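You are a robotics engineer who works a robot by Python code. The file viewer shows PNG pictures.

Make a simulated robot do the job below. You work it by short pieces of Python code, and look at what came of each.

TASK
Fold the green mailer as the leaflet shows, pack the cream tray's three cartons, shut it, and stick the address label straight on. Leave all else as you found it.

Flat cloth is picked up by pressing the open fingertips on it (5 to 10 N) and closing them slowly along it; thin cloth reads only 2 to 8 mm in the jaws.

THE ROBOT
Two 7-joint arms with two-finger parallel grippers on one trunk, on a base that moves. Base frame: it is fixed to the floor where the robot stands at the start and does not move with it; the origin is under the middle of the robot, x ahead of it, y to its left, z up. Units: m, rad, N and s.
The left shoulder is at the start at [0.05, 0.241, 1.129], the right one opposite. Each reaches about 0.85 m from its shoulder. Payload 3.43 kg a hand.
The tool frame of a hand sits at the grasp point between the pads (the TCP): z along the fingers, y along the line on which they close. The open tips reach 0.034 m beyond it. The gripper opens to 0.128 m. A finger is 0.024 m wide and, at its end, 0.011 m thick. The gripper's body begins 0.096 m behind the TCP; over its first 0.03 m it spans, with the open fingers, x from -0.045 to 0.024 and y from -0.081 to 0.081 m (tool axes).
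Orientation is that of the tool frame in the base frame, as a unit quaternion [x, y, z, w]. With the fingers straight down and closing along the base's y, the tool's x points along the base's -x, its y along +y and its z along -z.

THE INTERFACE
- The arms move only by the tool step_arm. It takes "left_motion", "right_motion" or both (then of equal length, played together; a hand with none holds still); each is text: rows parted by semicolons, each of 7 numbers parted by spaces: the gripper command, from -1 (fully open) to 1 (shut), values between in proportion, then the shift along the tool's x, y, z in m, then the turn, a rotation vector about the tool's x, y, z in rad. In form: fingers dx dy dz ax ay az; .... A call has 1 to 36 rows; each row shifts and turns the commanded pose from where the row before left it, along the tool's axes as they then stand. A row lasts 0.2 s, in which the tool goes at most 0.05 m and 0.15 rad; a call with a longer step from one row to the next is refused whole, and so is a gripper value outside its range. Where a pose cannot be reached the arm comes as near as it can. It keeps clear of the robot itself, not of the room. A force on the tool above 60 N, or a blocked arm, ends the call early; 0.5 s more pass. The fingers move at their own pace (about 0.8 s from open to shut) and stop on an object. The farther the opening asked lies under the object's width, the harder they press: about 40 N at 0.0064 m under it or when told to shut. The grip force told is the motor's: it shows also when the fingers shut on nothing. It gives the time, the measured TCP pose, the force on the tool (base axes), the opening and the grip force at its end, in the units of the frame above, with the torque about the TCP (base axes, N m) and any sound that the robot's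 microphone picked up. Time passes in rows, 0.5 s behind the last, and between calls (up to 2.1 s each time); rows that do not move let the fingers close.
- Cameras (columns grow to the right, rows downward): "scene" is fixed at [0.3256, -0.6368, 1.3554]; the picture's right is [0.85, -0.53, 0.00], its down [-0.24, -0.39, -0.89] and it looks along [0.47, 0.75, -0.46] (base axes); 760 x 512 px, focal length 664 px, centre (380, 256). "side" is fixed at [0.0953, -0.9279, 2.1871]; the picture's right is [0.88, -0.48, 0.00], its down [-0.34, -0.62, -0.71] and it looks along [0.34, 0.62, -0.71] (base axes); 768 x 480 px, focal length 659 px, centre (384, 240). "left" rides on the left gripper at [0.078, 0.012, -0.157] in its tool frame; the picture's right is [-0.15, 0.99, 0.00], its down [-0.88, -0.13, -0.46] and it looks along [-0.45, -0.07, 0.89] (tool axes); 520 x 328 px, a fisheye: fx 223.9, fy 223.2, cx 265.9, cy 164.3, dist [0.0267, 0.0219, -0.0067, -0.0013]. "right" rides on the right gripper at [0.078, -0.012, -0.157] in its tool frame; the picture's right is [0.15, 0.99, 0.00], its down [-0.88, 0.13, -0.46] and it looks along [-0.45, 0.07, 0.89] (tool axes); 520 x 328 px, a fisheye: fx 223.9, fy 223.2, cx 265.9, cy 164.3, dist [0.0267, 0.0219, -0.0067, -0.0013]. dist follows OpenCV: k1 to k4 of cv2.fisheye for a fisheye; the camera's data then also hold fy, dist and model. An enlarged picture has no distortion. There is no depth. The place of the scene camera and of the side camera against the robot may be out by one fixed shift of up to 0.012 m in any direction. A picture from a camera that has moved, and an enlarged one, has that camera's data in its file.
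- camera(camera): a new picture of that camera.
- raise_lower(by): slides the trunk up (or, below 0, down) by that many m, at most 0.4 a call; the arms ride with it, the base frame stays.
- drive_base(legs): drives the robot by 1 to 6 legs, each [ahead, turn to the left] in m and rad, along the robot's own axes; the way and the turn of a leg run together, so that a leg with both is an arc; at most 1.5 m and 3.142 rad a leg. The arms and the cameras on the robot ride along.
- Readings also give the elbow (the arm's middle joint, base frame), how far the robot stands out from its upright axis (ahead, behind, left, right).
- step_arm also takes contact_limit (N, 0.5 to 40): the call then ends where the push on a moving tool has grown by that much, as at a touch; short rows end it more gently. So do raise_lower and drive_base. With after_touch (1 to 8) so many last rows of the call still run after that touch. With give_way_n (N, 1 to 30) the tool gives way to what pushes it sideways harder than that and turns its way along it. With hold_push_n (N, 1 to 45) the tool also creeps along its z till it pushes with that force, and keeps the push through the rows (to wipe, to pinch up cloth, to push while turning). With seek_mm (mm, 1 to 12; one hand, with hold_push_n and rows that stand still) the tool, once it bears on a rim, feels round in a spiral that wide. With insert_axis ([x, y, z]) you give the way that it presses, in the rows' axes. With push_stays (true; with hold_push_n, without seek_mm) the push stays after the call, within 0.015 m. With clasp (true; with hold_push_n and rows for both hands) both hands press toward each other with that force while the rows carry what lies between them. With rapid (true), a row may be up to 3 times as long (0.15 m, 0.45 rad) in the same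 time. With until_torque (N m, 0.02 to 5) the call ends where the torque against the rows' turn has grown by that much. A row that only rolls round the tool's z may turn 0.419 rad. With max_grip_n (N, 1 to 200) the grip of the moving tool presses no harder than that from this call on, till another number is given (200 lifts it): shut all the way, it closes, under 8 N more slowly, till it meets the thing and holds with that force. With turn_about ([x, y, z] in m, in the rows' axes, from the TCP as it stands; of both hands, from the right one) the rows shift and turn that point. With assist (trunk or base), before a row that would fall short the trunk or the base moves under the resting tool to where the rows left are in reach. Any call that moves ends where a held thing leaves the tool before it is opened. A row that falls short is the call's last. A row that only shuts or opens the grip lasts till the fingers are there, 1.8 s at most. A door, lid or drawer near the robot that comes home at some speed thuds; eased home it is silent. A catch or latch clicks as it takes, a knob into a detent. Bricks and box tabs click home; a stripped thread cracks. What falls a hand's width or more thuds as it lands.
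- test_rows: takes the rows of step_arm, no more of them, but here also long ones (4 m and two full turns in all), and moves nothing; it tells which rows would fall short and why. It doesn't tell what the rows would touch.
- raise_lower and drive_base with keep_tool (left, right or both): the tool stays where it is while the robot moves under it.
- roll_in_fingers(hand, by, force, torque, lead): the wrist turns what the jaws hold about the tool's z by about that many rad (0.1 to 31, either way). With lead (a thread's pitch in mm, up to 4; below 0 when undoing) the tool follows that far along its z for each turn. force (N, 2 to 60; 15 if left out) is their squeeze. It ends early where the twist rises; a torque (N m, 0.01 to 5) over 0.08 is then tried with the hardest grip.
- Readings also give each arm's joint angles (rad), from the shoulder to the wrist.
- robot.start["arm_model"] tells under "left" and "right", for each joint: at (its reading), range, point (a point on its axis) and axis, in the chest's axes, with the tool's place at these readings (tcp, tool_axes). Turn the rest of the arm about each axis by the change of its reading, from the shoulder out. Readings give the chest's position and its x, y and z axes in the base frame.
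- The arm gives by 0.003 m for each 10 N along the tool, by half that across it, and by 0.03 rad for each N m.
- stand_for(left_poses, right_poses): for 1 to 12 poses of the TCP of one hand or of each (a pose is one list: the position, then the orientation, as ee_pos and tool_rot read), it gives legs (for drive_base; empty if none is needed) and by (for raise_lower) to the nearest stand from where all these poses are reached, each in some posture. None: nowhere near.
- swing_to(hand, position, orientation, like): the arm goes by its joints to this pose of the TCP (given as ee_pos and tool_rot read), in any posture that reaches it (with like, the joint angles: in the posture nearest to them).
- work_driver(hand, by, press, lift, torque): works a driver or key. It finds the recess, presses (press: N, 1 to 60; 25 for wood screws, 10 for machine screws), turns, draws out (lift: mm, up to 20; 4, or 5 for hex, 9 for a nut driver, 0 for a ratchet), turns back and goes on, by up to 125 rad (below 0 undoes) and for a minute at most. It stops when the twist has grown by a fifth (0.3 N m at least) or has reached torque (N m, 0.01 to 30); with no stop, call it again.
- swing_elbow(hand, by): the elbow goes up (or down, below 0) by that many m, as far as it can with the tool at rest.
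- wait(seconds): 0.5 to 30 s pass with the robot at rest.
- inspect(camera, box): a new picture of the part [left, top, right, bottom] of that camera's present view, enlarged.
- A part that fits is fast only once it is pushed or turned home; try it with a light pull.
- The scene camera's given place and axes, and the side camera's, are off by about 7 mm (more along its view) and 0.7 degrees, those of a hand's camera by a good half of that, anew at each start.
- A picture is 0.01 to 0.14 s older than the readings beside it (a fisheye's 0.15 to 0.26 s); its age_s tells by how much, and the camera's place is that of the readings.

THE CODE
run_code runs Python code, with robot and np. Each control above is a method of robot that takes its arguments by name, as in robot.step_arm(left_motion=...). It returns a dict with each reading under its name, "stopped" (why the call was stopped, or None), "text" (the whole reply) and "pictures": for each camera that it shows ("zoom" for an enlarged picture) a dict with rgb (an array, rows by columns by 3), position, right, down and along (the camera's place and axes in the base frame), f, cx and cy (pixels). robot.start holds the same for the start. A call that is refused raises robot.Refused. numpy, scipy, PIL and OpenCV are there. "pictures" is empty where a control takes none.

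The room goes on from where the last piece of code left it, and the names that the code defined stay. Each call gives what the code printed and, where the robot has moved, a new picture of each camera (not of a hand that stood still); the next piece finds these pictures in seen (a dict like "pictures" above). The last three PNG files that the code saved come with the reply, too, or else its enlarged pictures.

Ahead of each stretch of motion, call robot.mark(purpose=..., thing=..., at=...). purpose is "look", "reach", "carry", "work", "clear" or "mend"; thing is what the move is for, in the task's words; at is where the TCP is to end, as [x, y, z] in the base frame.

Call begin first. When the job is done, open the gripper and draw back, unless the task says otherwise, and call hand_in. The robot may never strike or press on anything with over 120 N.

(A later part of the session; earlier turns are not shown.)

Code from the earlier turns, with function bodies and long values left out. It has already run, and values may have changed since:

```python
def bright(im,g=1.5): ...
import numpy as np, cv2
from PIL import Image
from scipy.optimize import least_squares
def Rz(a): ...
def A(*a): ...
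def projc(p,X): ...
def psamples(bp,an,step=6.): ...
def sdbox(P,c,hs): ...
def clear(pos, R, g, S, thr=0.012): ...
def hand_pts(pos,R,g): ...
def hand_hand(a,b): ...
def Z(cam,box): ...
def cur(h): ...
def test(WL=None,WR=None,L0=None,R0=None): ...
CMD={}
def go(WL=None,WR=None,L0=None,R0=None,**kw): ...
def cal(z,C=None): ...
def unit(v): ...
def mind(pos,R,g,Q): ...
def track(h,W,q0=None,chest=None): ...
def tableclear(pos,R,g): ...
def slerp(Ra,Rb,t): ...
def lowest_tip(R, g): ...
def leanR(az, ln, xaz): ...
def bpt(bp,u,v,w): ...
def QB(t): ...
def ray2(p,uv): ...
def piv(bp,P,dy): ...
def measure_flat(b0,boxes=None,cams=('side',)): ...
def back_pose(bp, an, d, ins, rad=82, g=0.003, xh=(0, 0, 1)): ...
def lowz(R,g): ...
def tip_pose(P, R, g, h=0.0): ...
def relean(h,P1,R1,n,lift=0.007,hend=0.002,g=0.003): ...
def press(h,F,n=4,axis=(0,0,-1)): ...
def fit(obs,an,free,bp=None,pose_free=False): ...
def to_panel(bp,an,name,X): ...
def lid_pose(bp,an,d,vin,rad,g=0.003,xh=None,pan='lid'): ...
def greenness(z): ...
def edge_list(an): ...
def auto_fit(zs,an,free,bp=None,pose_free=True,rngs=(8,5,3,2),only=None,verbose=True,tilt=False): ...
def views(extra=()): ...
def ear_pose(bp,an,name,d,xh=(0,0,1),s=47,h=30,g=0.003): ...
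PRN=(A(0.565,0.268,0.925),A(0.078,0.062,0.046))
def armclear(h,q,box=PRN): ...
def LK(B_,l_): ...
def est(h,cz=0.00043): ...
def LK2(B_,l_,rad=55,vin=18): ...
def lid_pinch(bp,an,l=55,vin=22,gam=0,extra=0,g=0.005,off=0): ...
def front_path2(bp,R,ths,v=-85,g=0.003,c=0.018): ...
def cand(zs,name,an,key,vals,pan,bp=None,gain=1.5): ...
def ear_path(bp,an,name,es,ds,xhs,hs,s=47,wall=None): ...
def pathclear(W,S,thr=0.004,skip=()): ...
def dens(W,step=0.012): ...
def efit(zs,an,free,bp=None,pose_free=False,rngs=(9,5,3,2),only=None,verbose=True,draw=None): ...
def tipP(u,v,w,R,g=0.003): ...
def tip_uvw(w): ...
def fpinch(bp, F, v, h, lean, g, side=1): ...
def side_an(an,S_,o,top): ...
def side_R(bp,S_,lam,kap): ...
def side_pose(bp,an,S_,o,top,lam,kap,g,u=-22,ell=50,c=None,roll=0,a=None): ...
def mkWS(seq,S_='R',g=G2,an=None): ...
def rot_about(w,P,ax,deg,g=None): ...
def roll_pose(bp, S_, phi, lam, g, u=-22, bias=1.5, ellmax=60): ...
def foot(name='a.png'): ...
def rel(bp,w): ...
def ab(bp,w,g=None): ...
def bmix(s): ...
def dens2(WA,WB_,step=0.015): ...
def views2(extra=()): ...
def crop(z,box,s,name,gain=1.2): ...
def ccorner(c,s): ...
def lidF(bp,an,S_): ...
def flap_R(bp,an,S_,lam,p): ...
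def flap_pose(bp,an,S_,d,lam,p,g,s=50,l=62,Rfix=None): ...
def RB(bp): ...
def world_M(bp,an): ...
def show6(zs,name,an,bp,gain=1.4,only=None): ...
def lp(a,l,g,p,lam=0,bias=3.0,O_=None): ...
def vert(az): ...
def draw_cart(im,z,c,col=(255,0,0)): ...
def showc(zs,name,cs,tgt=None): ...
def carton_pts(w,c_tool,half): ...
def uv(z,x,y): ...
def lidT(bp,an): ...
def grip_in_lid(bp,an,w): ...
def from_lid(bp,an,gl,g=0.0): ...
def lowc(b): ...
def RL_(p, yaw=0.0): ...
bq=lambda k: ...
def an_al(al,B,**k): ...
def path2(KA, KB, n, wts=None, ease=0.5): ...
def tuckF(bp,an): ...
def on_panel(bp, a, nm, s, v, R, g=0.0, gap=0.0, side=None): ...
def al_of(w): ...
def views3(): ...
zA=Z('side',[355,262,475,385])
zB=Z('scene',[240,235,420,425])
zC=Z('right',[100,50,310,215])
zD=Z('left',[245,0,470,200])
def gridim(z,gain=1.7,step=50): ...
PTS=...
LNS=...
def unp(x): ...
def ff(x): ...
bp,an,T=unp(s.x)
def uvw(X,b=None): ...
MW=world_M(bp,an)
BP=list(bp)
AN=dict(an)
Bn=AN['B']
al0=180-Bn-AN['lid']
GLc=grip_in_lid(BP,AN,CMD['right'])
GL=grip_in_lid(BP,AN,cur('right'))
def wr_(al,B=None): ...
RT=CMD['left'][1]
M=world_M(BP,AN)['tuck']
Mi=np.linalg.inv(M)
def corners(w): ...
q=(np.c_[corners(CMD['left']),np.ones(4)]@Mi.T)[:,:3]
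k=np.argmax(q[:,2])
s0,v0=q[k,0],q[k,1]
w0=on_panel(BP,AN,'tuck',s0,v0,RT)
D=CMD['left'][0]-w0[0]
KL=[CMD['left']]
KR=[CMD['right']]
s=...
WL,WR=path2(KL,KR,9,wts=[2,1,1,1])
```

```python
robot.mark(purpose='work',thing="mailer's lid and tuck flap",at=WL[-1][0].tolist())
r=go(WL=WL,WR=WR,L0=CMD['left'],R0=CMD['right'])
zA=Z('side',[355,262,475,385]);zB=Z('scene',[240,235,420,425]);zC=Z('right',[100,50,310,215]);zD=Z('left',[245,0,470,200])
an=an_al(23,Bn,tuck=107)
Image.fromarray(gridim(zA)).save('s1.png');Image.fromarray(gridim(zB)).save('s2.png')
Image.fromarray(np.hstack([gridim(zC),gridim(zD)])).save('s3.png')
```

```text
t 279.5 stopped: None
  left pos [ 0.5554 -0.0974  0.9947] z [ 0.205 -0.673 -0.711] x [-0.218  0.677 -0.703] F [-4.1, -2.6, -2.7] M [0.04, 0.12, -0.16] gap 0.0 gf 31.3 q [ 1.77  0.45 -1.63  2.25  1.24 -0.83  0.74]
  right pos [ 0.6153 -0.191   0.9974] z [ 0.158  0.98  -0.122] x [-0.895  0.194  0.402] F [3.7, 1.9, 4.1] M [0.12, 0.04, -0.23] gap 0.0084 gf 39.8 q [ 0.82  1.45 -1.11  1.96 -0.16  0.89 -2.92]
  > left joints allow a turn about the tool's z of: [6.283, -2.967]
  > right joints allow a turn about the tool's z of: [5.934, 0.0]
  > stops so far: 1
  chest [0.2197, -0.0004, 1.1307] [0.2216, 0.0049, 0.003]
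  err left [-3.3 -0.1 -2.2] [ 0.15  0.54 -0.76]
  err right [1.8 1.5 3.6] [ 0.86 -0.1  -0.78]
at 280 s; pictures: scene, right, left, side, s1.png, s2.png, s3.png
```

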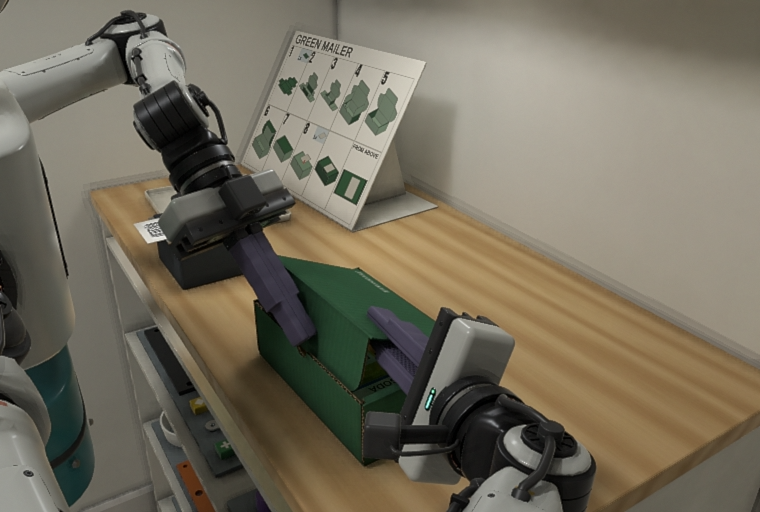

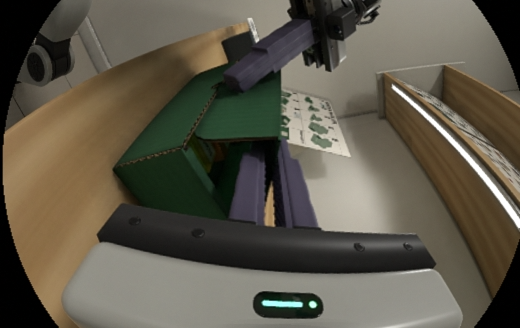

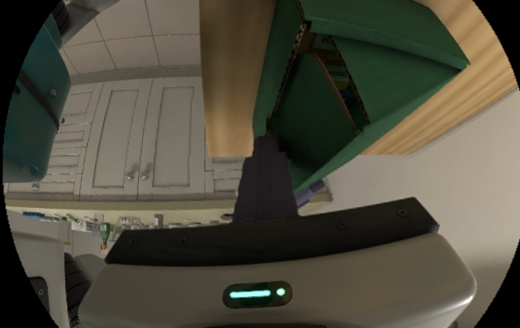

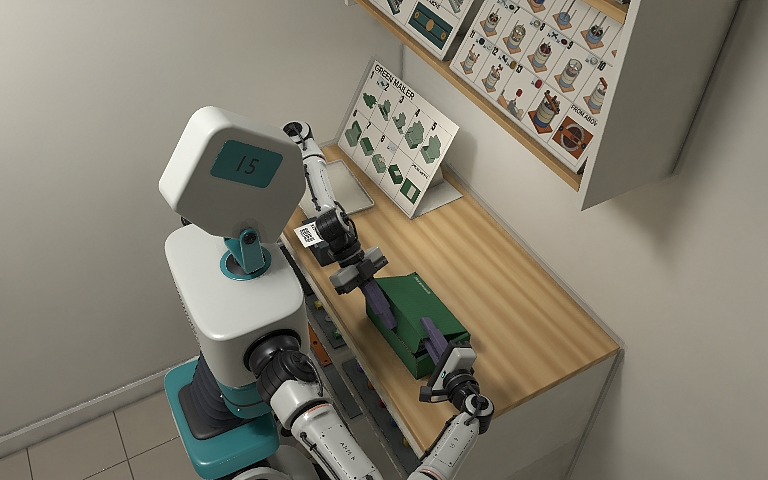

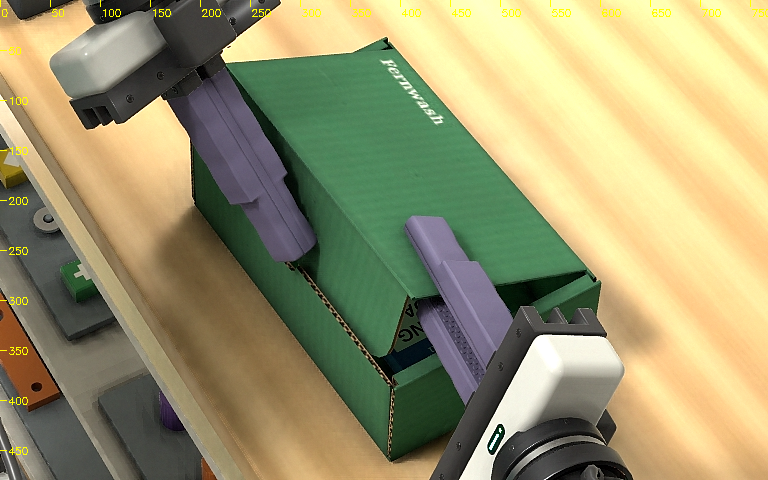

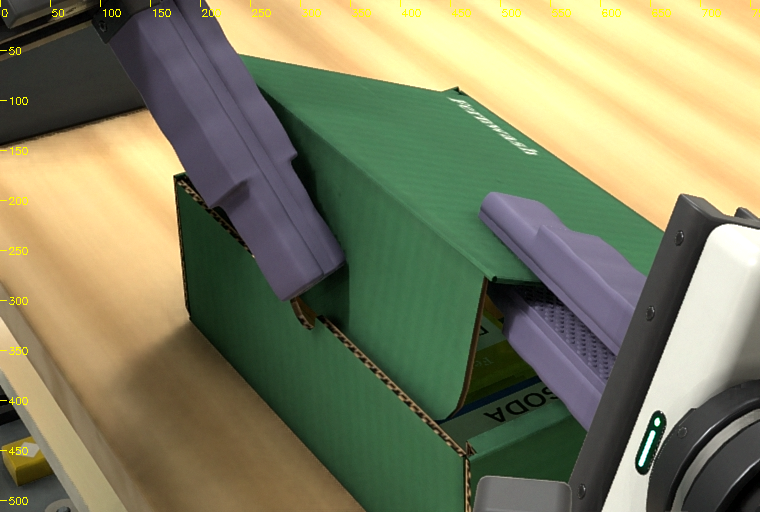

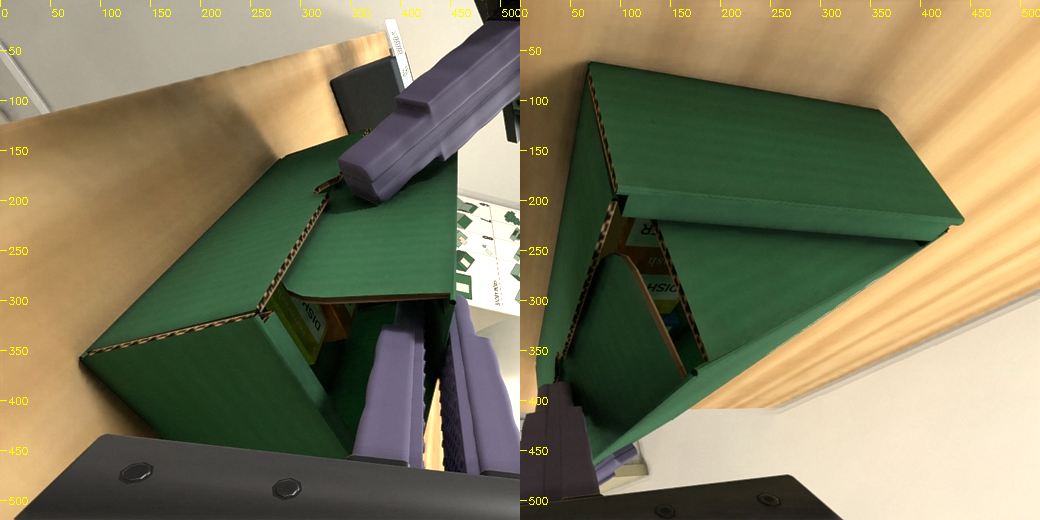

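```python
PTS=[(zA,'F',(72.7,-113.2,0),(393,385)),(zA,'F',(-1,-113.2,-1.5),(391,461)),(zA,'F',(-1,113.2,-1.5),(194,202)),
(zA,'lid',(141,102.1,-1.5),(227,63)),(zA,'lid',(141,-102.1,-1.5),(414,298)),(zA,'B',(74,113.2,0),(386,39)),(zA,'B',(74,-113.2,0),(598,280)),
(zB,'F',(72.7,113.2,-1.5),(175,177)),(zB,'F',(72.7,-113.2,0),(469,455)),(zB,'F',(-1,113.2,-1.5),(190,319)),(zB,'lid',(141,-102.1,-1.5),(495,278)),(zB,'B',(74,113.2,0),(456,88)),
(zC,'F',(72.7,-113.2,0),(258,314)),(zC,'F',(-1,-113.2,-1.5),(81,358)),(zC,'lid',(141,-102.1,-1.0),(453,299))]
LNS=[(zC,'tuck','side',(340,300)),(zC,'tuck','side',(400,298)),(zB,'tuck','side',(479,320)),(zB,'tuck','side',(468,380)),(zA,'tuck','side',(402,318)),(zC,'F','top',(326,200))]
s=least_squares(ff,np.r_[637,-102,3.0,89,90,23,107,66.8,0,0,0],loss='soft_l1');print(s.x.round(1),s.fun.round(1))
bp,an,T=unp(s.x);MW=world_M(bp,an)
print('tuck tip outer',uvw((MW['tuck']@np.r_[T,0,-1.5,1])[:3]),'F top inner',uvw((MW['F']@np.r_[72.7,0,1.5,1])[:3]),'hinge',uvw(MW['lid'][:3,3]))
print(grip_in_lid(bp,an,cur('right')),grip_in_lid(bp,an,CMD['right'])[0])
S_=psamples(bp,an,2.);print(clear(*cur('right')[:2],0.0084,{k:v for k,v in S_.items() if k not in('lid','dR')},0.025))
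```

```text
[ 638.8 -101.9    2.8   88.5   90.6   24.8  104.5   66.2   -1.1   -0.6   -1.5] [ 0.7  1.7 -0.4 -0.6  0.8  0.8 -1.7  0.4 -0.7 -0.7  0.2 -1.   0.3 -0.4 -0.4  0.9  0.3  1.3  0.5  0.1 -0.6 -0.6  0.6 -0.4 -0.1  0.5  0.  -0.9  0.2  0.3  0.2
 -0.3 -0.2  0.1 -0.3 -0.2 -0.5 -0.3 -0.6  0. ]
tuck tip outer [-69.5   0.   67.1] F top inner [-72.1  -0.   72.7] hinge [70.9  0.  73.2]
(array([ 0.108 , -0.0878,  0.0018]), array([[ 0.9712,  0.0005, -0.2384],
       [ 0.2383,  0.025 ,  0.9709],
       [ 0.0064, -0.9997,  0.0242]])) [ 0.1081 -0.0893  0.0058]
[(np.float64(9.4), 'fin-1', 'tuck'), (np.float64(12.2), 'tip-1', 'tuck'), (np.float64(15.4), 'fin+1', 'tuck'), (np.float64(17.0), 'tip+1', 'tuck'), (np.float64(18.6), 'fin-1', 'iR'), (np.float64(18.6), 'fin-1', 'sR'), (np.float64(20.2), 'fin-1', 'oR'), (np.float64(24.7), 'tip-1', 'iR'), (np.float64(24.7), 'tip-1', 'sR')]
at 280 s; pictures: none, as the robot has not moved
```

```python
BP=list(bp);AN=dict(an);Bn=AN['B'];al0=180-Bn-AN['lid']
GLc=grip_in_lid(BP,AN,CMD['right']);GL=grip_in_lid(BP,AN,cur('right'))
al1=20.3
wE=wr_(al1);wE=(wE[0],wr_(al0-1.2)[1],0.0)
aE=an_al(al1,Bn,tuck=105)
w_top=on_panel(BP,aE,'lid',122,-6,RT,gap=-0.0015)
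u0,v0,w0=tip_uvw(CMD['left']);print(u0,v0,w0,tip_uvw(w_top))
KL=[CMD['left'],tipP(u0-10,v0,w0+9,RT,0.0),tipP(u0-11,v0+1,132,RT,0.0),tipP(-66,v0+1,146,RT,0.0),(w_top[0]+A(-0.004,0,0.011),RT,0.0),w_top]
mixr=lambda f:(CMD['right'][0]+(wE[0]-CMD['right'][0])*f,slerp(CMD['right'][1],wE[1],f),0.0)
KR=[mixr(f) for f in(0,0.35,0.9,1,1,1)]
WL,WR=path2(KL,KR,9,wts=[1.6,1,1,1,2])
for wl,wr in zip(*dens2([KL[0]]+WL,[KR[0]]+WR,0.008)):
    f=np.linalg.norm(wr[0]-KR[0][0])/np.linalg.norm(wE[0]-KR[0][0]);S_=psamples(BP,an_al(al0+(al1-al0)*f,Bn,tuck=103),2.5)
    print(round(f,2),tip_uvw(wl),[(round(float(x[0]),1),x[1],x[2]) for x in clear(*wl,S_,0.012)][:2],hand_hand(wl,(wr[0],wr[1],0.0084)))
t_=test(WL=WL,WR=WR,L0=CMD['left'],R0=CMD['right'])
```

```text
-73.4 -14.6 92.3 [-32.2 -11.7 124.6]
0.0 [-73.4 -14.6  92.3] [(-3.0, 'tip+1', 'tuck'), (4.5, 'fin+1', 'tuck')] (40, 'tip-1')
0.15 [-79.3 -14.7  95.2] [(2.8, 'tip+1', 'tuck'), (10.5, 'fin+1', 'lid')] (43, 'tip-1')
0.26 [-81.4 -14.6  98.6] [(5.4, 'tip+1', 'tuck')] (45, 'tip-1')
0.37 [-83.5 -14.6 102. ] [(8.1, 'tip+1', 'tuck')] (47, 'tip-1')
0.48 [-83.7 -14.4 107.4] [(9.0, 'tip+1', 'tuck')] (49, 'tip-1')
0.59 [-84.  -14.3 112.7] [(9.9, 'tip+1', 'tuck'), (11.6, 'tip+1', 'lid')] (51, 'tip+1')
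0.7 [-84.2 -14.1 118.1] [(10.7, 'tip+1', 'lid'), (10.7, 'tip+1', 'tuck')] (53, 'tip+1')
0.78 [-84.  -13.9 123.8] [(11.8, 'tip+1', 'lid'), (11.8, 'tip+1', 'tuck')] (54, 'tip+1')
0.85 [-83.7 -13.7 129.4] [] (56, 'tip+1')
0.93 [-83.5 -13.5 135.1] [] (58, 'tip+1')
0.95 [-78.  -13.5 138.7] [(10.8, 'tip+1', 'lid'), (10.8, 'tip+1', 'tuck')] (56, 'tip+1')
0.98 [-72.5 -13.6 142.3] [(10.9, 'tip+1', 'lid'), (10.9, 'tip+1', 'tuck')] (55, 'tip+1')
1.0 [-67.  -13.6 145.9] [] (54, 'tip+1')
1.0 [-60.7 -13.2 144.7] [] (51, 'tip+1')
1.0 [-54.4 -12.8 143.4] [(11.6, 'tip-1', 'lid'), (11.6, 'tip-1', 'tuck')] (49, 'tip+1')
1.0 [-48.1 -12.4 142.1] [(10.3, 'tip-1', 'lid'), (10.3, 'tip-1', 'tuck')] (47, 'tip+1')
1.0 [-42.1 -11.9 138.7] [(8.4, 'tip-1', 'lid'), (8.6, 'tip-1', 'tuck')] (44, 'tip+1')
1.0 [-36.  -11.5 135.3] [(7.3, 'tip-1', 'lid'), (10.9, 'tip+1', 'lid')] (41, 'tip+1')
1.0 [-33.  -11.6 129.4] [(2.8, 'tip-1', 'lid'), (6.4, 'tip+1', 'lid')] (37, 'tip+1')
1.0 [-32.2 -11.7 124.6] [(-1.1, 'tip-1', 'lid'), (2.2, 'tip+1', 'lid')] (34, 'tip+1')
TEST: every row is in reach
at 280 s; pictures: scene, side
```

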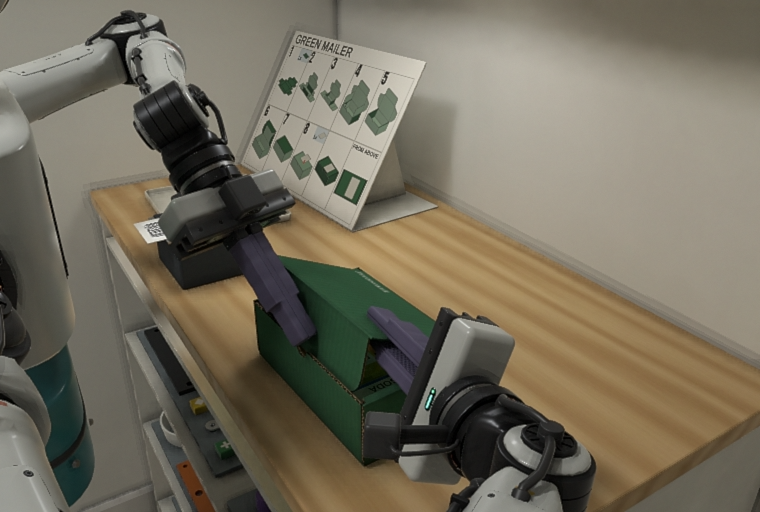

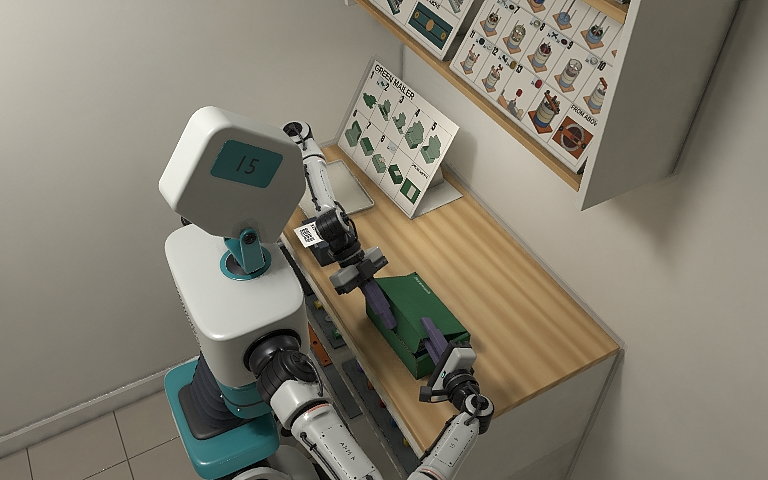

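```python
robot.mark(purpose='reach',thing="mailer's lid",at=WL[-1][0].tolist())
r=go(WL=WL,WR=WR,L0=CMD['left'],R0=CMD['right'])
zA=Z('side',[355,262,475,385]);zB=Z('scene',[240,235,420,425]);zC=Z('right',[100,50,310,215]);zD=Z('left',[225,0,450,200])
Image.fromarray(gridim(zA)).save('s1.png');Image.fromarray(gridim(zB)).save('s2.png')
Image.fromarray(np.hstack([gridim(zC),gridim(zD)])).save('s3.png')
```

```text
t 281.7 stopped: None
  left pos [ 0.599  -0.0915  1.0315] z [ 0.214 -0.673 -0.708] x [-0.218  0.674 -0.706] F [-0.1, 1.3, 4.1] M [-0.01, 0.01, -0.01] gap 0.0 gf 31.9 q [ 1.8   0.49 -1.56  2.11  1.46 -0.84  0.5 ]
  right pos [ 0.6118 -0.1908  0.9913] z [ 0.155  0.981 -0.116] x [-0.913  0.187  0.363] F [1.9, 1.3, 6.8] M [0.19, -0.73, -0.17] gap 0.0085 gf 39.9 q [ 0.79  1.45 -1.12  1.96 -0.14  0.9  -3.01]
  > left joints allow a turn about the tool's z of: [3.491, -2.618]
  > right joints allow a turn about the tool's z of: [6.109, 0.0]
  > stops so far: 1
  chest [0.2191, 0.0003, 1.1314] [0.2216, 0.0049, 0.003]
  err left [-0.8  0.9  2.4] [ 0.03  0.16 -0.35]
  err right [1.1 1.9 5.5] [ 0.77 -1.37 -0.3 ]
at 282 s; pictures: scene, right, left, side, s1.png, s2.png, s3.png
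```

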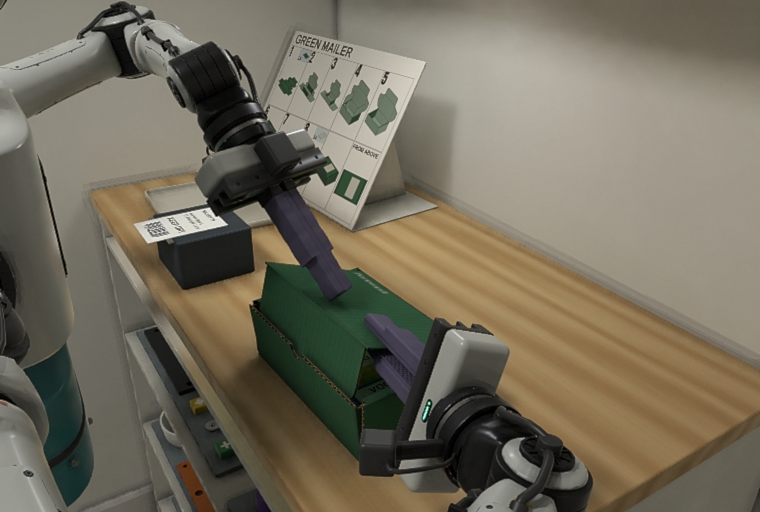

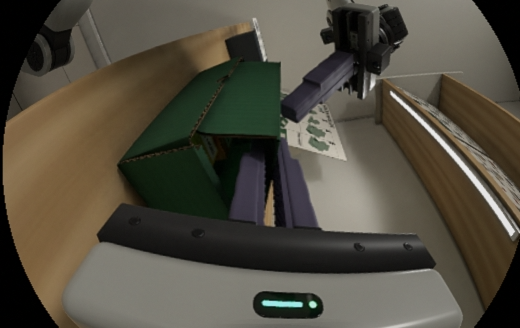

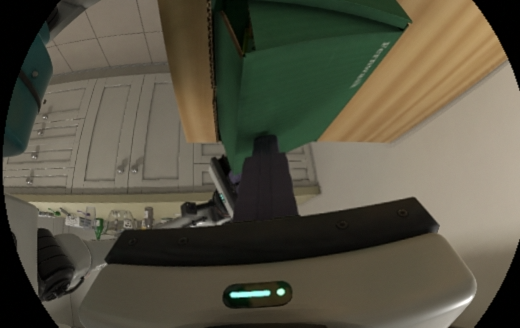

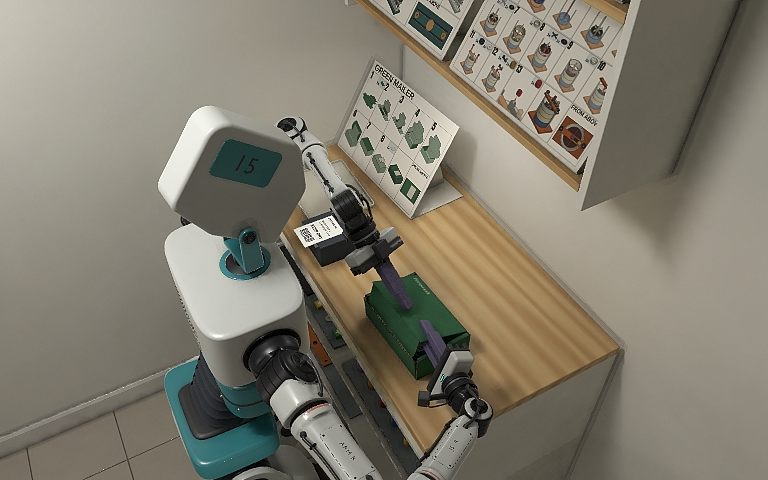

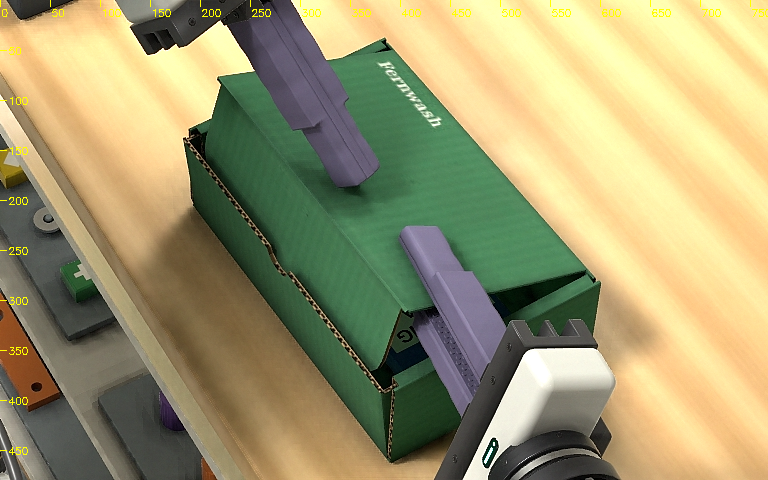

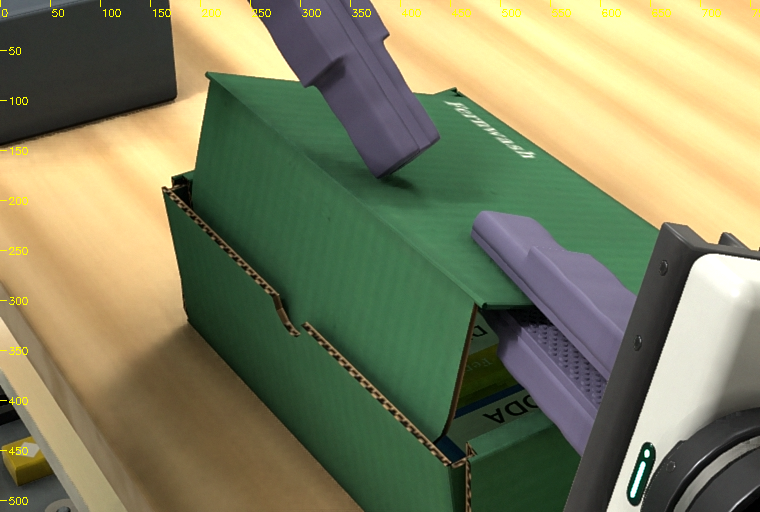

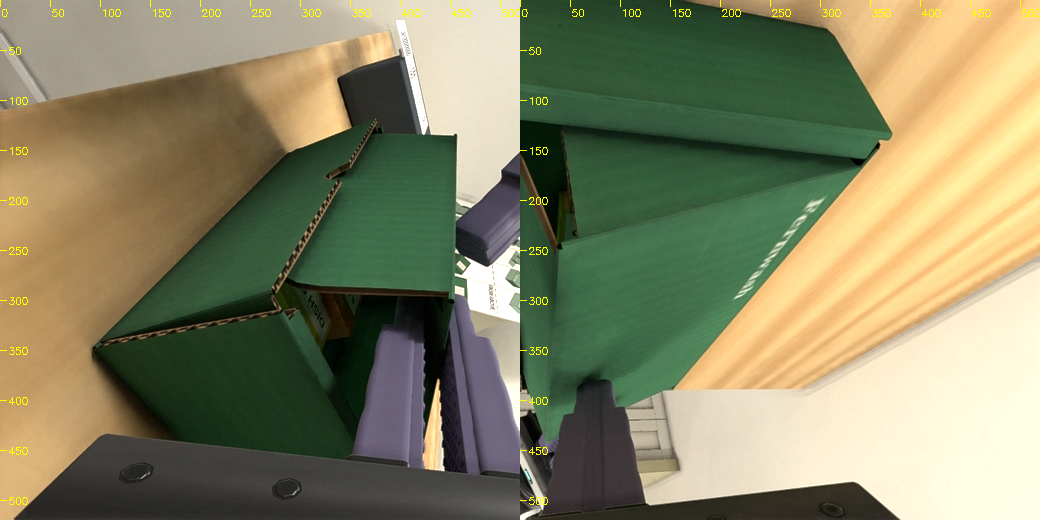

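```python
PTS=[(zA,'F',(72.7,113.2,-1.5),(184,139)),(zA,'F',(72.7,-113.2,0),(383,391)),(zA,'F',(-1,-113.2,-1.5),(391,461)),(zA,'F',(-1,113.2,-1.5),(192,203)),
(zA,'lid',(141,102.1,-1.5),(218,77)),(zA,'lid',(141,-102.1,-1.5),(408,315)),(zA,'B',(74,113.2,0),(384,40)),(zA,'B',(74,-113.2,0),(598,280)),
(zB,'F',(72.7,113.2,-1.5),(163,188)),(zB,'F',(72.7,-113.2,0),(451,465)),(zB,'F',(-1,113.2,-1.5),(187,320)),(zB,'lid',(141,-102.1,-1.5),(484,306)),(zB,'lid',(141,102.1,-1.5),(207,73)),(zB,'B',(74,113.2,0),(454,89)),
(zC,'F',(72.7,-113.2,0),(274,293)),(zC,'F',(-1,-113.2,-1.5),(94,349)),(zC,'lid',(141,-102.1,-1.0),(453,299))]
LNS=[(zC,'tuck','side',(340,291)),(zC,'tuck','side',(400,293)),(zB,'tuck','side',(467,350)),(zB,'tuck','side',(455,405)),(zA,'tuck','side',(394,332)),(zC,'F','top',(337,183))]
s=least_squares(ff,np.r_[638,-102,3.0,83,90,21,100,66.8,0,0,0],loss='soft_l1');print(s.x.round(1),s.fun.round(1))
bp,an,T=unp(s.x);MW=world_M(bp,an)
print('tuck tip outer',uvw((MW['tuck']@np.r_[T,0,-1.5,1])[:3]),'F top inner',uvw((MW['F']@np.r_[72.7,0,1.5,1])[:3]),'hinge',uvw(MW['lid'][:3,3]))
BP=list(bp);AN=dict(an);Bn=AN['B'];al0=180-Bn-AN['lid']
print(grip_in_lid(bp,an,cur('right')),grip_in_lid(bp,an,CMD['right'])[0])
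S_=psamples(bp,an,2.);SN={k:v for k,v in S_.items() if k not in('lid','dR')};print(clear(*cur('right')[:2],0.0084,SN,0.016))
c=cur('right');up=c[1][:,1]*np.sign(c[1][2,1]);zb=-c[1][:,2]
Rr=c[1]
W=[(c[0],Rr,0.016),(c[0]+up*0.002,Rr,0.022),(c[0]+up*0.004,Rr,0.026),(c[0]+up*0.004+zb*0.004,Rr,0.026)]+[(c[0]+up*0.004+zb*d,Rr,0.026) for d in(0.012,0.022,0.032,0.042,0.052,0.064,0.076,0.084)]
for w in W: print(tip_uvw(w),[(round(float(x[0]),1),x[1],x[2]) for x in clear(*w,{k:v for k,v in S_.items() if k!='dR'},0.012)][:5],round(tableclear(*w),3))
t_=test(WR=W,R0=CMD['right'])
```

```text
[ 637.9 -102.5    3.1   83.1   90.7   20.9   97.8   66.2   -2.    -1.     0.2] [-2.7 -1.5  0.8  2.3 -0.2  0.3  1.4  1.3 -0.3  0.4 -0.9 -2.5  0.4 -0.9  0.  -0.  -2.4 -0.6  0.8  1.5  1.   0.6 -0.2 -0.7 -0.4  0.2  0.5 -0.4 -0.5  0.6  0.1
 -0.8 -0.3  0.   0.1 -0.2 -0.1  0.1 -0.1 -0.8 -0.8 -0.4  0.1  0. ]
tuck tip outer [-76.4  -0.   58.9] F top inner [-78.9   0.   72.4] hinge [70.8 -0.  73.2]
(array([ 0.1084, -0.0868,  0.0011]), array([[ 0.9716, -0.0253, -0.2354],
       [ 0.2361,  0.0293,  0.9713],
       [-0.0177, -0.9992,  0.0345]])) [ 0.1075 -0.0886  0.0067]
[(np.float64(11.4), 'fin-1', 'tuck'), (np.float64(12.7), 'fin-1', 'iR'), (np.float64(12.7), 'fin-1', 'sR'), (np.float64(13.9), 'tip-1', 'tuck'), (np.float64(14.3), 'fin-1', 'oR'), (np.float64(15.3), 'fin+1', 'tuck')]
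[-23.7 -53.8 106.9] [(4.1, 'tip+1', 'lid'), (5.5, 'fin+1', 'lid'), (6.7, 'fin-1', 'lid'), (7.1, 'tip-1', 'lid'), (9.2, 'fin-1', 'iR')] 0.032
[-23.  -53.7 108.7] [(7.7, 'fin-1', 'lid'), (8.1, 'tip-1', 'lid'), (8.3, 'fin-1', 'iR'), (8.3, 'fin-1', 'sR'), (9.1, 'tip+1', 'lid')] 0.034
[-22.2 -53.6 110.6] [(7.7, 'fin-1', 'lid'), (8.1, 'tip-1', 'lid'), (8.3, 'fin-1', 'iR'), (8.3, 'fin-1', 'sR'), (9.8, 'fin-1', 'oR')] 0.036
[-23.1 -57.5 111. ] [(7.7, 'fin-1', 'lid'), (8.0, 'tip-1', 'lid'), (8.3, 'fin-1', 'iR'), (8.3, 'fin-1', 'sR'), (9.8, 'fin-1', 'oR')] 0.036
[-24.7 -65.3 111.9] [(7.7, 'tip-1', 'lid'), (7.8, 'fin-1', 'lid'), (8.7, 'fin-1', 'iR'), (8.7, 'fin-1', 'sR'), (9.8, 'fin-1', 'oR')] 0.037
[-26.8 -75.  113.1] [(7.7, 'tip-1', 'lid'), (11.6, 'tip-1', 'tuck'), (11.8, 'fin-1', 'oR'), (11.8, 'fin-1', 'sR')] 0.038
[-28.9 -84.7 114.3] [(7.7, 'tip-1', 'lid'), (11.6, 'tip-1', 'tuck')] 0.04
[-30.9 -94.4 115.4] [(7.7, 'tip-1', 'lid'), (11.6, 'tip-1', 'tuck')] 0.041
[ -33.  -104.2  116.6] [(7.7, 'tip-1', 'lid'), (11.6, 'tip-1', 'tuck')] 0.042
[ -35.5 -115.8  118. ] [] 0.043
[ -38.  -127.5  119.4] [] 0.045
[ -39.7 -135.2  120.3] [] 0.046
TEST: every row is in reach
at 282 s; pictures: scene, side
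```

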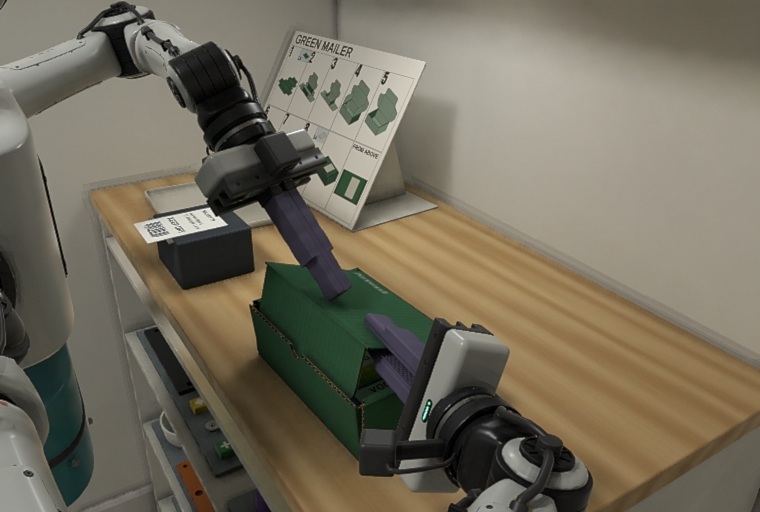

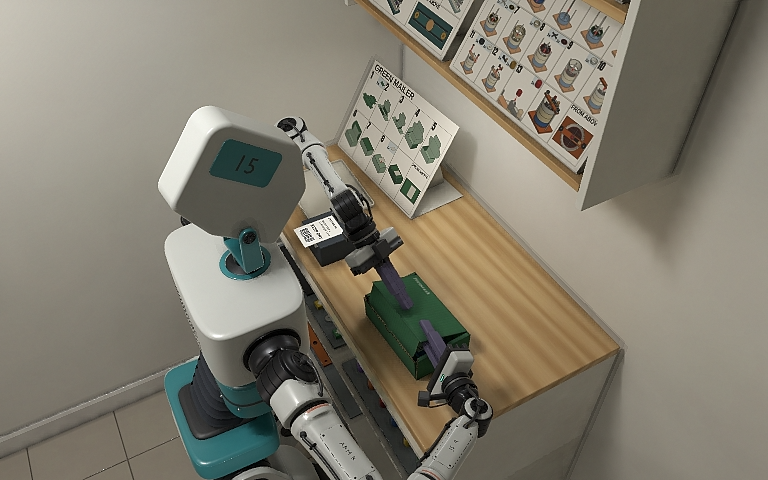

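```python
W=[(c[0]-up*0.001,Rr,0.018),(c[0]+up*0.001,Rr,0.026),(c[0]+up*0.0015,Rr,0.026)]+[(c[0]+up*0.0015+zb*d,Rr,0.026) for d in(0.005,0.014,0.024,0.034,0.044,0.054,0.066,0.078,0.086)]
robot.mark(purpose='clear',thing="mailer's lid and right dust flap",at=W[-1][0].tolist())
r=go(WR=W,R0=CMD['right'])
zA=Z('side',[355,262,475,385]);zB=Z('scene',[240,235,480,455]);zC=Z('right',[120,50,330,215])
Image.fromarray(gridim(zA)).save('s1.png');Image.fromarray(gridim(zB)).save('s2.png')
Image.fromarray(gridim(zC)).save('s3.png')
```

```text
t 285.1 stopped: None
  left pos [ 0.6004 -0.0924  1.0299] z [ 0.214 -0.674 -0.707] x [-0.221  0.672 -0.707] F [-0.1, -0.4, 2.7] M [-0.04, -0.04, 0.0] gap 0.0 gf 30.9 q [ 1.82  0.49 -1.58  2.11  1.46 -0.83  0.51]
  right pos [ 0.5993 -0.2732  1.0037] z [ 0.155  0.981 -0.119] x [-0.913  0.188  0.363] F [-0.5, 0.7, 0.2] M [-0.01, 0.0, 0.01] gap 0.0256 gf 0.0 q [-0.48  1.46  0.24  1.82 -0.2   1.18 -2.94]
  > right joints allow a turn about the tool's z of: [5.934, -0.873]
  > stops so far: 1
  chest [0.2199, -0.0005, 1.1299] [0.2216, 0.0049, 0.003]
  err right [0.3 1.9 1. ] [-0.16  0.01  0.03]
at 285 s; pictures: scene, right, side, s1.png, s2.png, s3.png
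```

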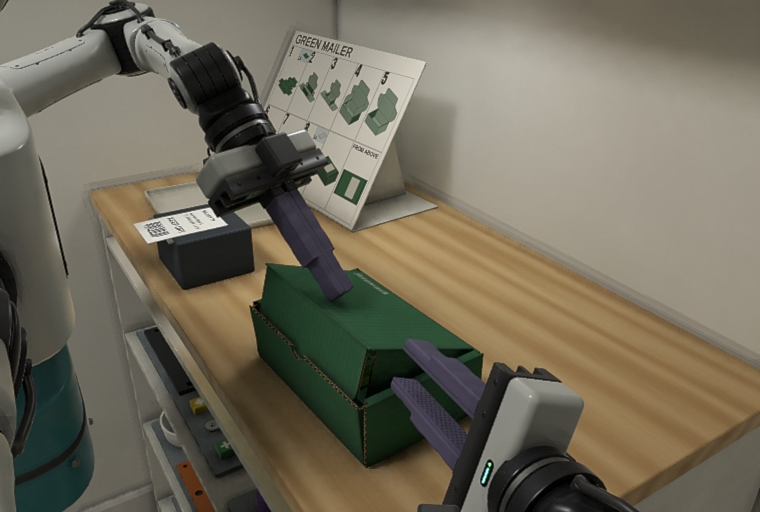

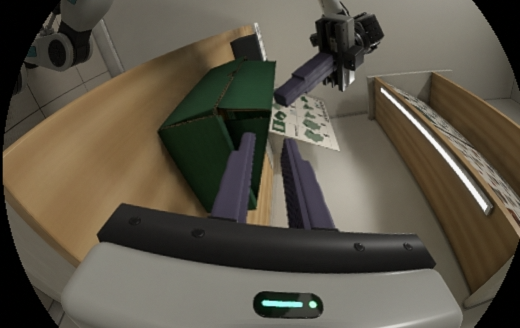

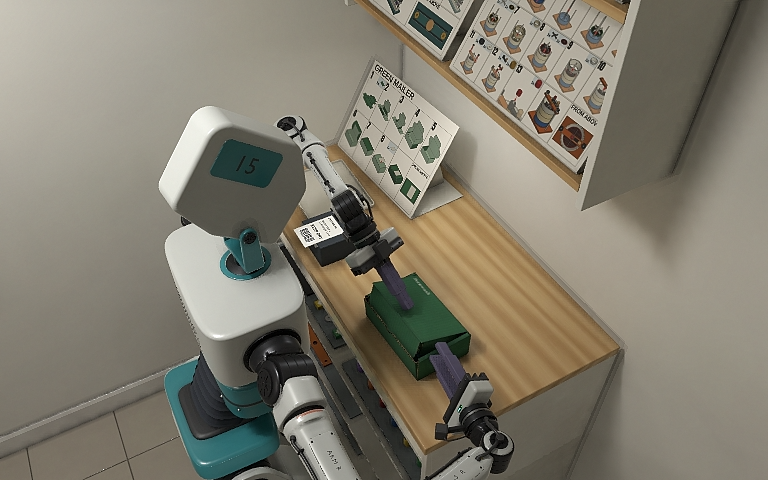

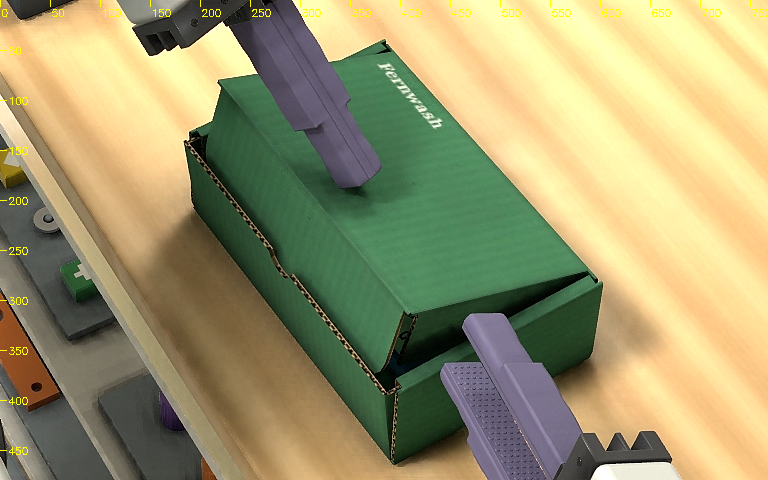

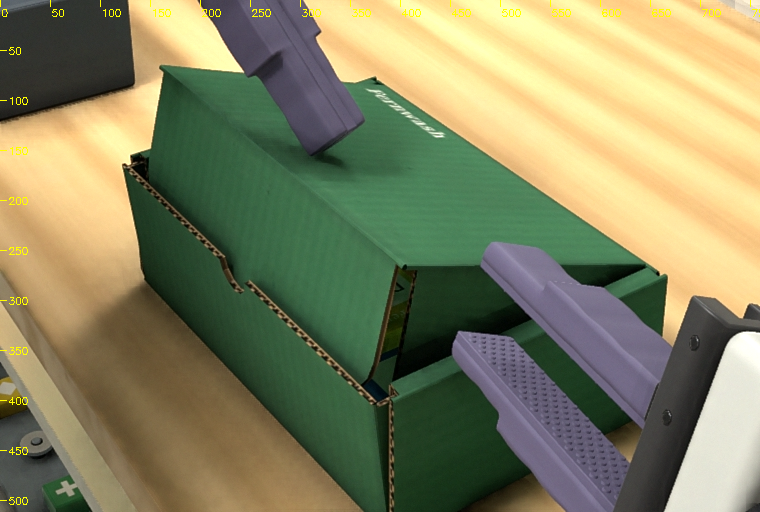

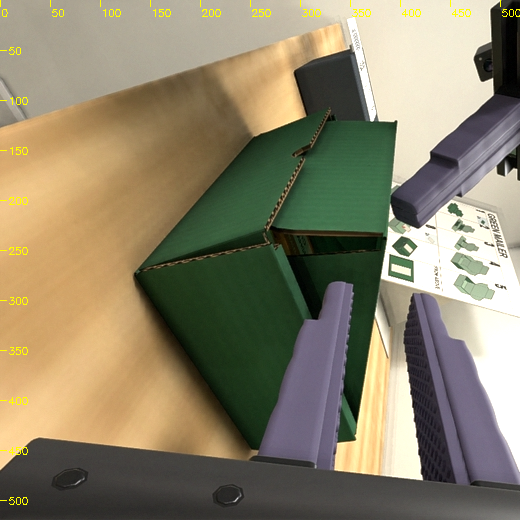

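```python
PTS=[(zA,'F',(72.7,113.2,-1.5),(184,142)),(zA,'F',(72.7,-113.2,0),(387,392)),(zA,'F',(-1,-113.2,-1.5),(394,463)),(zA,'F',(-1,113.2,-1.5),(192,205)),
(zA,'lid',(141,102.1,-1.5),(218,80)),(zA,'lid',(141,-102.1,-1.5),(411,316)),(zA,'B',(74,113.2,0),(384,41)),(zA,'B',(74,-113.2,0),(601,281)),
(zB,'F',(72.7,113.2,-1.5),(123,166)),(zB,'F',(72.7,-113.2,0),(378,403)),(zB,'F',(-1,113.2,-1.5),(144,278)),(zB,'lid',(141,-102.1,-1.5),(404,267)),(zB,'lid',(141,102.1,-1.5),(161,67)),(zB,'B',(74,113.2,0),(374,78)),(zB,'B',(74,-113.2,0),(665,275)),
(zC,'F',(72.7,-113.2,0),(266,232)),(zC,'F',(-1,-113.2,-1.5),(135,273)),(zC,'lid',(141,-102.1,-1.0),(386,236))]
LNS=[(zC,'tuck','side',(310,232)),(zC,'tuck','side',(360,234)),(zB,'tuck','side',(388,305)),(zB,'tuck','side',(378,355)),(zA,'tuck','side',(396,334))]
s=least_squares(ff,np.r_[638,-102,3.0,83,90,21,100,66.8,0,0,0],loss='soft_l1');print(s.x.round(1))
bp,an,T=unp(s.x)
for d in(90,100,110):
    an['dR']=d;show6([zB,zC],'s%d.png'%(d//10-8),an,bp,only=['dR','lid'],gain=2.0)
```

```text
[ 637.7 -104.1    3.4   84.1   90.4   20.6   97.    66.2   -2.2   -0.7    0.2]
at 285 s; pictures: s1.png, s2.png, s3.png
```

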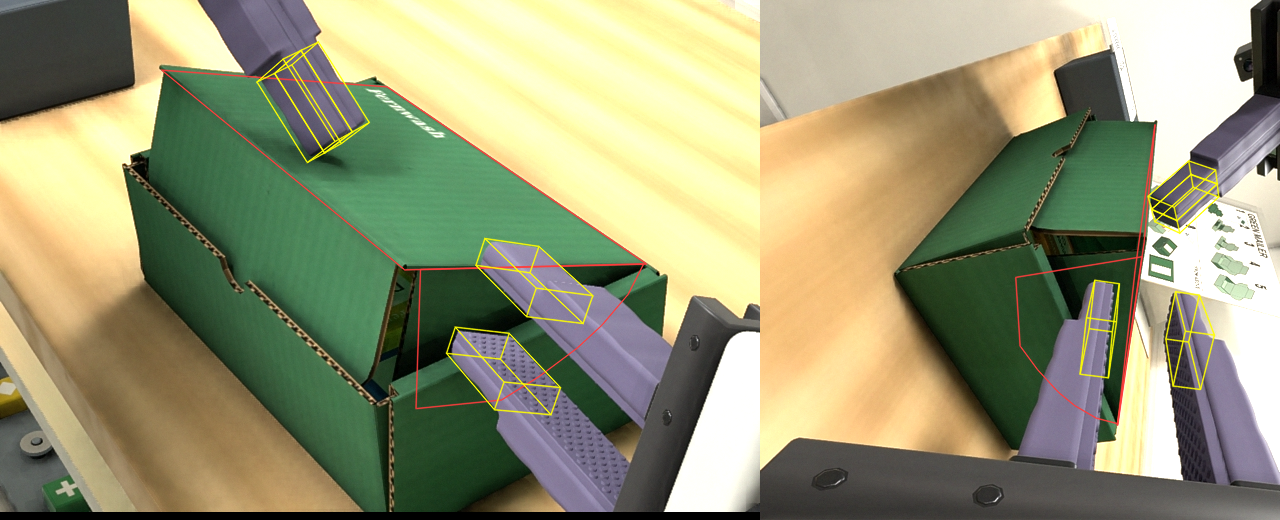

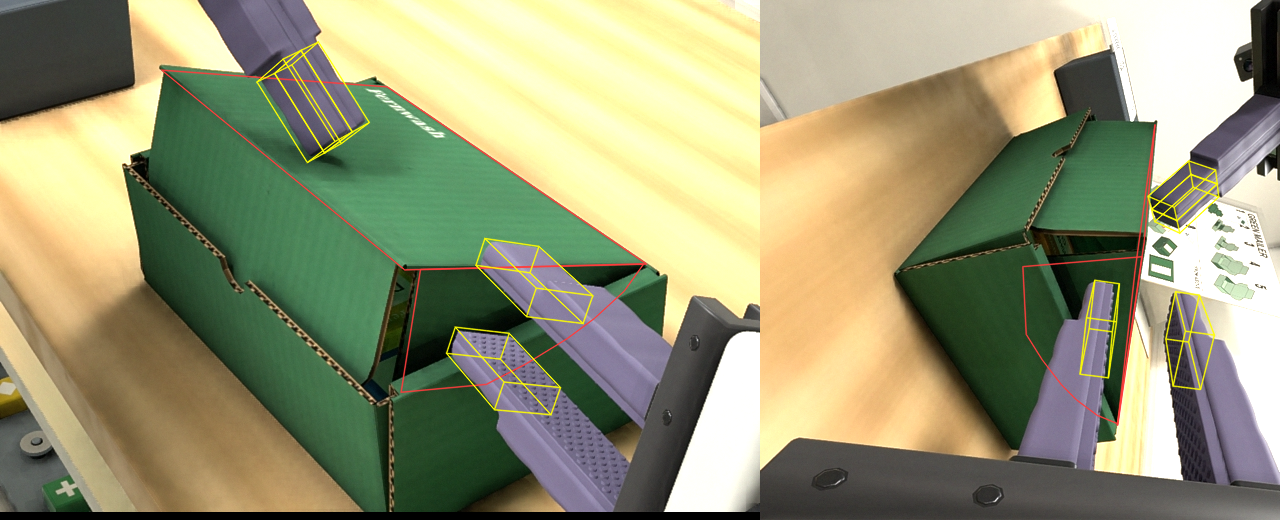

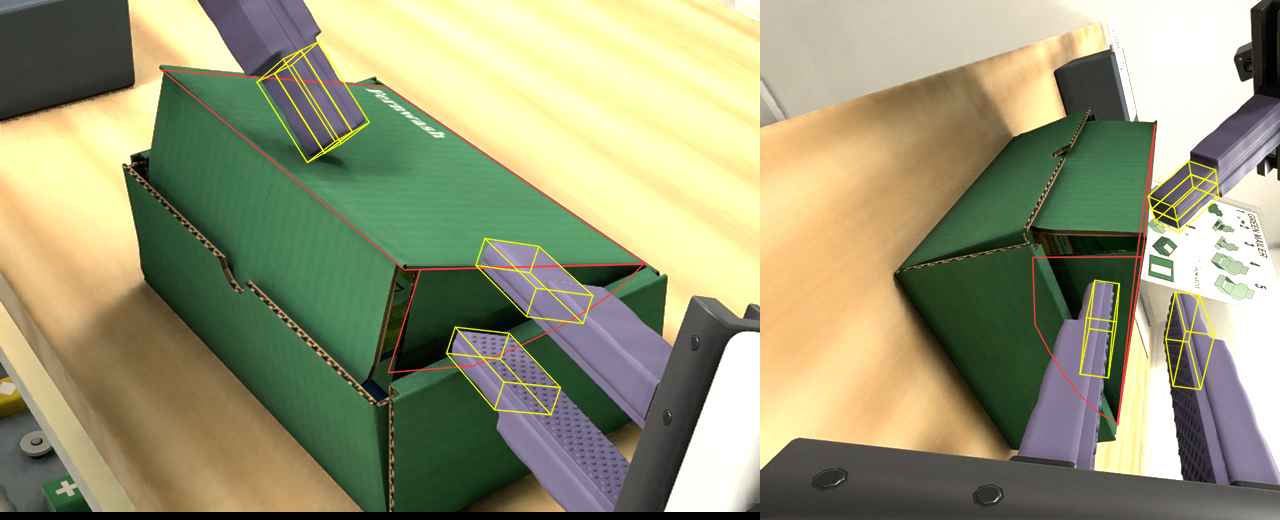

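```python
an['dR']=103;BP=list(bp);AN=dict(an);Bn=AN['B'];al0=180-Bn-AN['lid']
Mi=np.linalg.inv(world_M(BP,AN)['lid'])
q=(np.c_[corners(CMD['left']),np.ones(4)]@Mi.T)[:,:3];print(q.round(1));k=np.argmax(q[:,2]);l0,v0=q[k,0],q[k,1]
RT=CMD['left'][1]
def lid_touch(al):
    M=world_M(BP,an_al(al,Bn))['lid'];loc=RT.T@(corners(CMD['left'])[k]-CMD['left'][0])
    w=((M@np.r_[q[k],1])[:3]-RT@loc,RT,0.0)
    h=(np.c_[corners(w),np.ones(4)]@np.linalg.inv(M).T)[:,2].max()-q[k,2]
    return (w[0]-unit(M[:3,2])*h/1000,RT,0.0)
W=[lid_touch(a) for a in(19,16.5,13.5,10.5,7.5,4.5,2,0,-1.5,-3,-4)]
for w in W: print(tip_uvw(w))
print(armclear('left',track('left',W)[-1][0]),sdbox(hand_pts(*W[-1]),*PRN).min())
robot.mark(purpose='work',thing="mailer's lid",at=W[-3][0].tolist())
r=go(WL=W,L0=CMD['left'],contact_limit=9)
zA=Z('side',[355,262,475,385]);zB=Z('scene',[240,235,480,455]);zC=Z('right',[120,50,330,215])
Image.fromarray(gridim(zA)).save('s1.png');Image.fromarray(gridim(zB)).save('s2.png')
Image.fromarray(gridim(zC)).save('s3.png');print(tip_uvw(cur('left')))
```

```text
[[124.7 -20.2 -17.1]
 [104.8 -14.6 -24.6]
 [122.7  -3.8   0.3]
 [102.8   1.8  -7.2]]
[-32.2  -9.2 121.3]
[-33.8  -9.2 116.2]
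[-35.5  -9.2 110. ]
[-36.8  -9.2 103.7]
[-37.8  -9.2  97.4]
[-38.4  -9.2  91. ]
[-38.7  -9.2  85.6]
[-38.8  -9.2  81.3]
[-38.8  -9.2  78.7]
[-38.7  -9.2  76. ]
[-38.6  -9.2  74.3]
0.13137719221403032 0.10262085619262874
t 288.3 stopped: stopped in row 11 (left hand): the force on the tool changed by as much as was asked; the commanded pose now lies on the row's line, as far along as the tool got
  left pos [ 0.5927 -0.0924  0.9844] z [ 0.219 -0.674 -0.706] x [-0.221  0.67  -0.708] F [0.5, 0.2, 0.9] M [-0.04, -0.03, -0.04] gap 0.0 gf 31.0 q [ 1.72  0.48 -1.64  2.16  1.27 -0.79  0.6 ]
  right pos [ 0.599  -0.2729  1.0038] z [ 0.155  0.981 -0.119] x [-0.913  0.188  0.363] F [0.3, 0.5, 0.5] M [0.0, 0.0, 0.02] gap 0.0256 gf 0.0 q [-0.48  1.46  0.25  1.82 -0.2   1.18 -2.94]
  > left joints allow a turn about the tool's z of: [6.283, -3.142]
  > stops so far: 1
  > stopped in row 11 (left hand): the force on the tool changed by as much as was asked; the commanded pose now lies on the row's line, as far along as the tool got
  chest [0.22, -0.0004, 1.1298] [0.2216, 0.0049, 0.003]
  err left [0.4 0.4 5.6] [-0.14  0.08 -0.07]
[-38.2  -8.9  79.9]
at 288 s; pictures: scene, left, side, s1.png, s2.png, s3.png
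```

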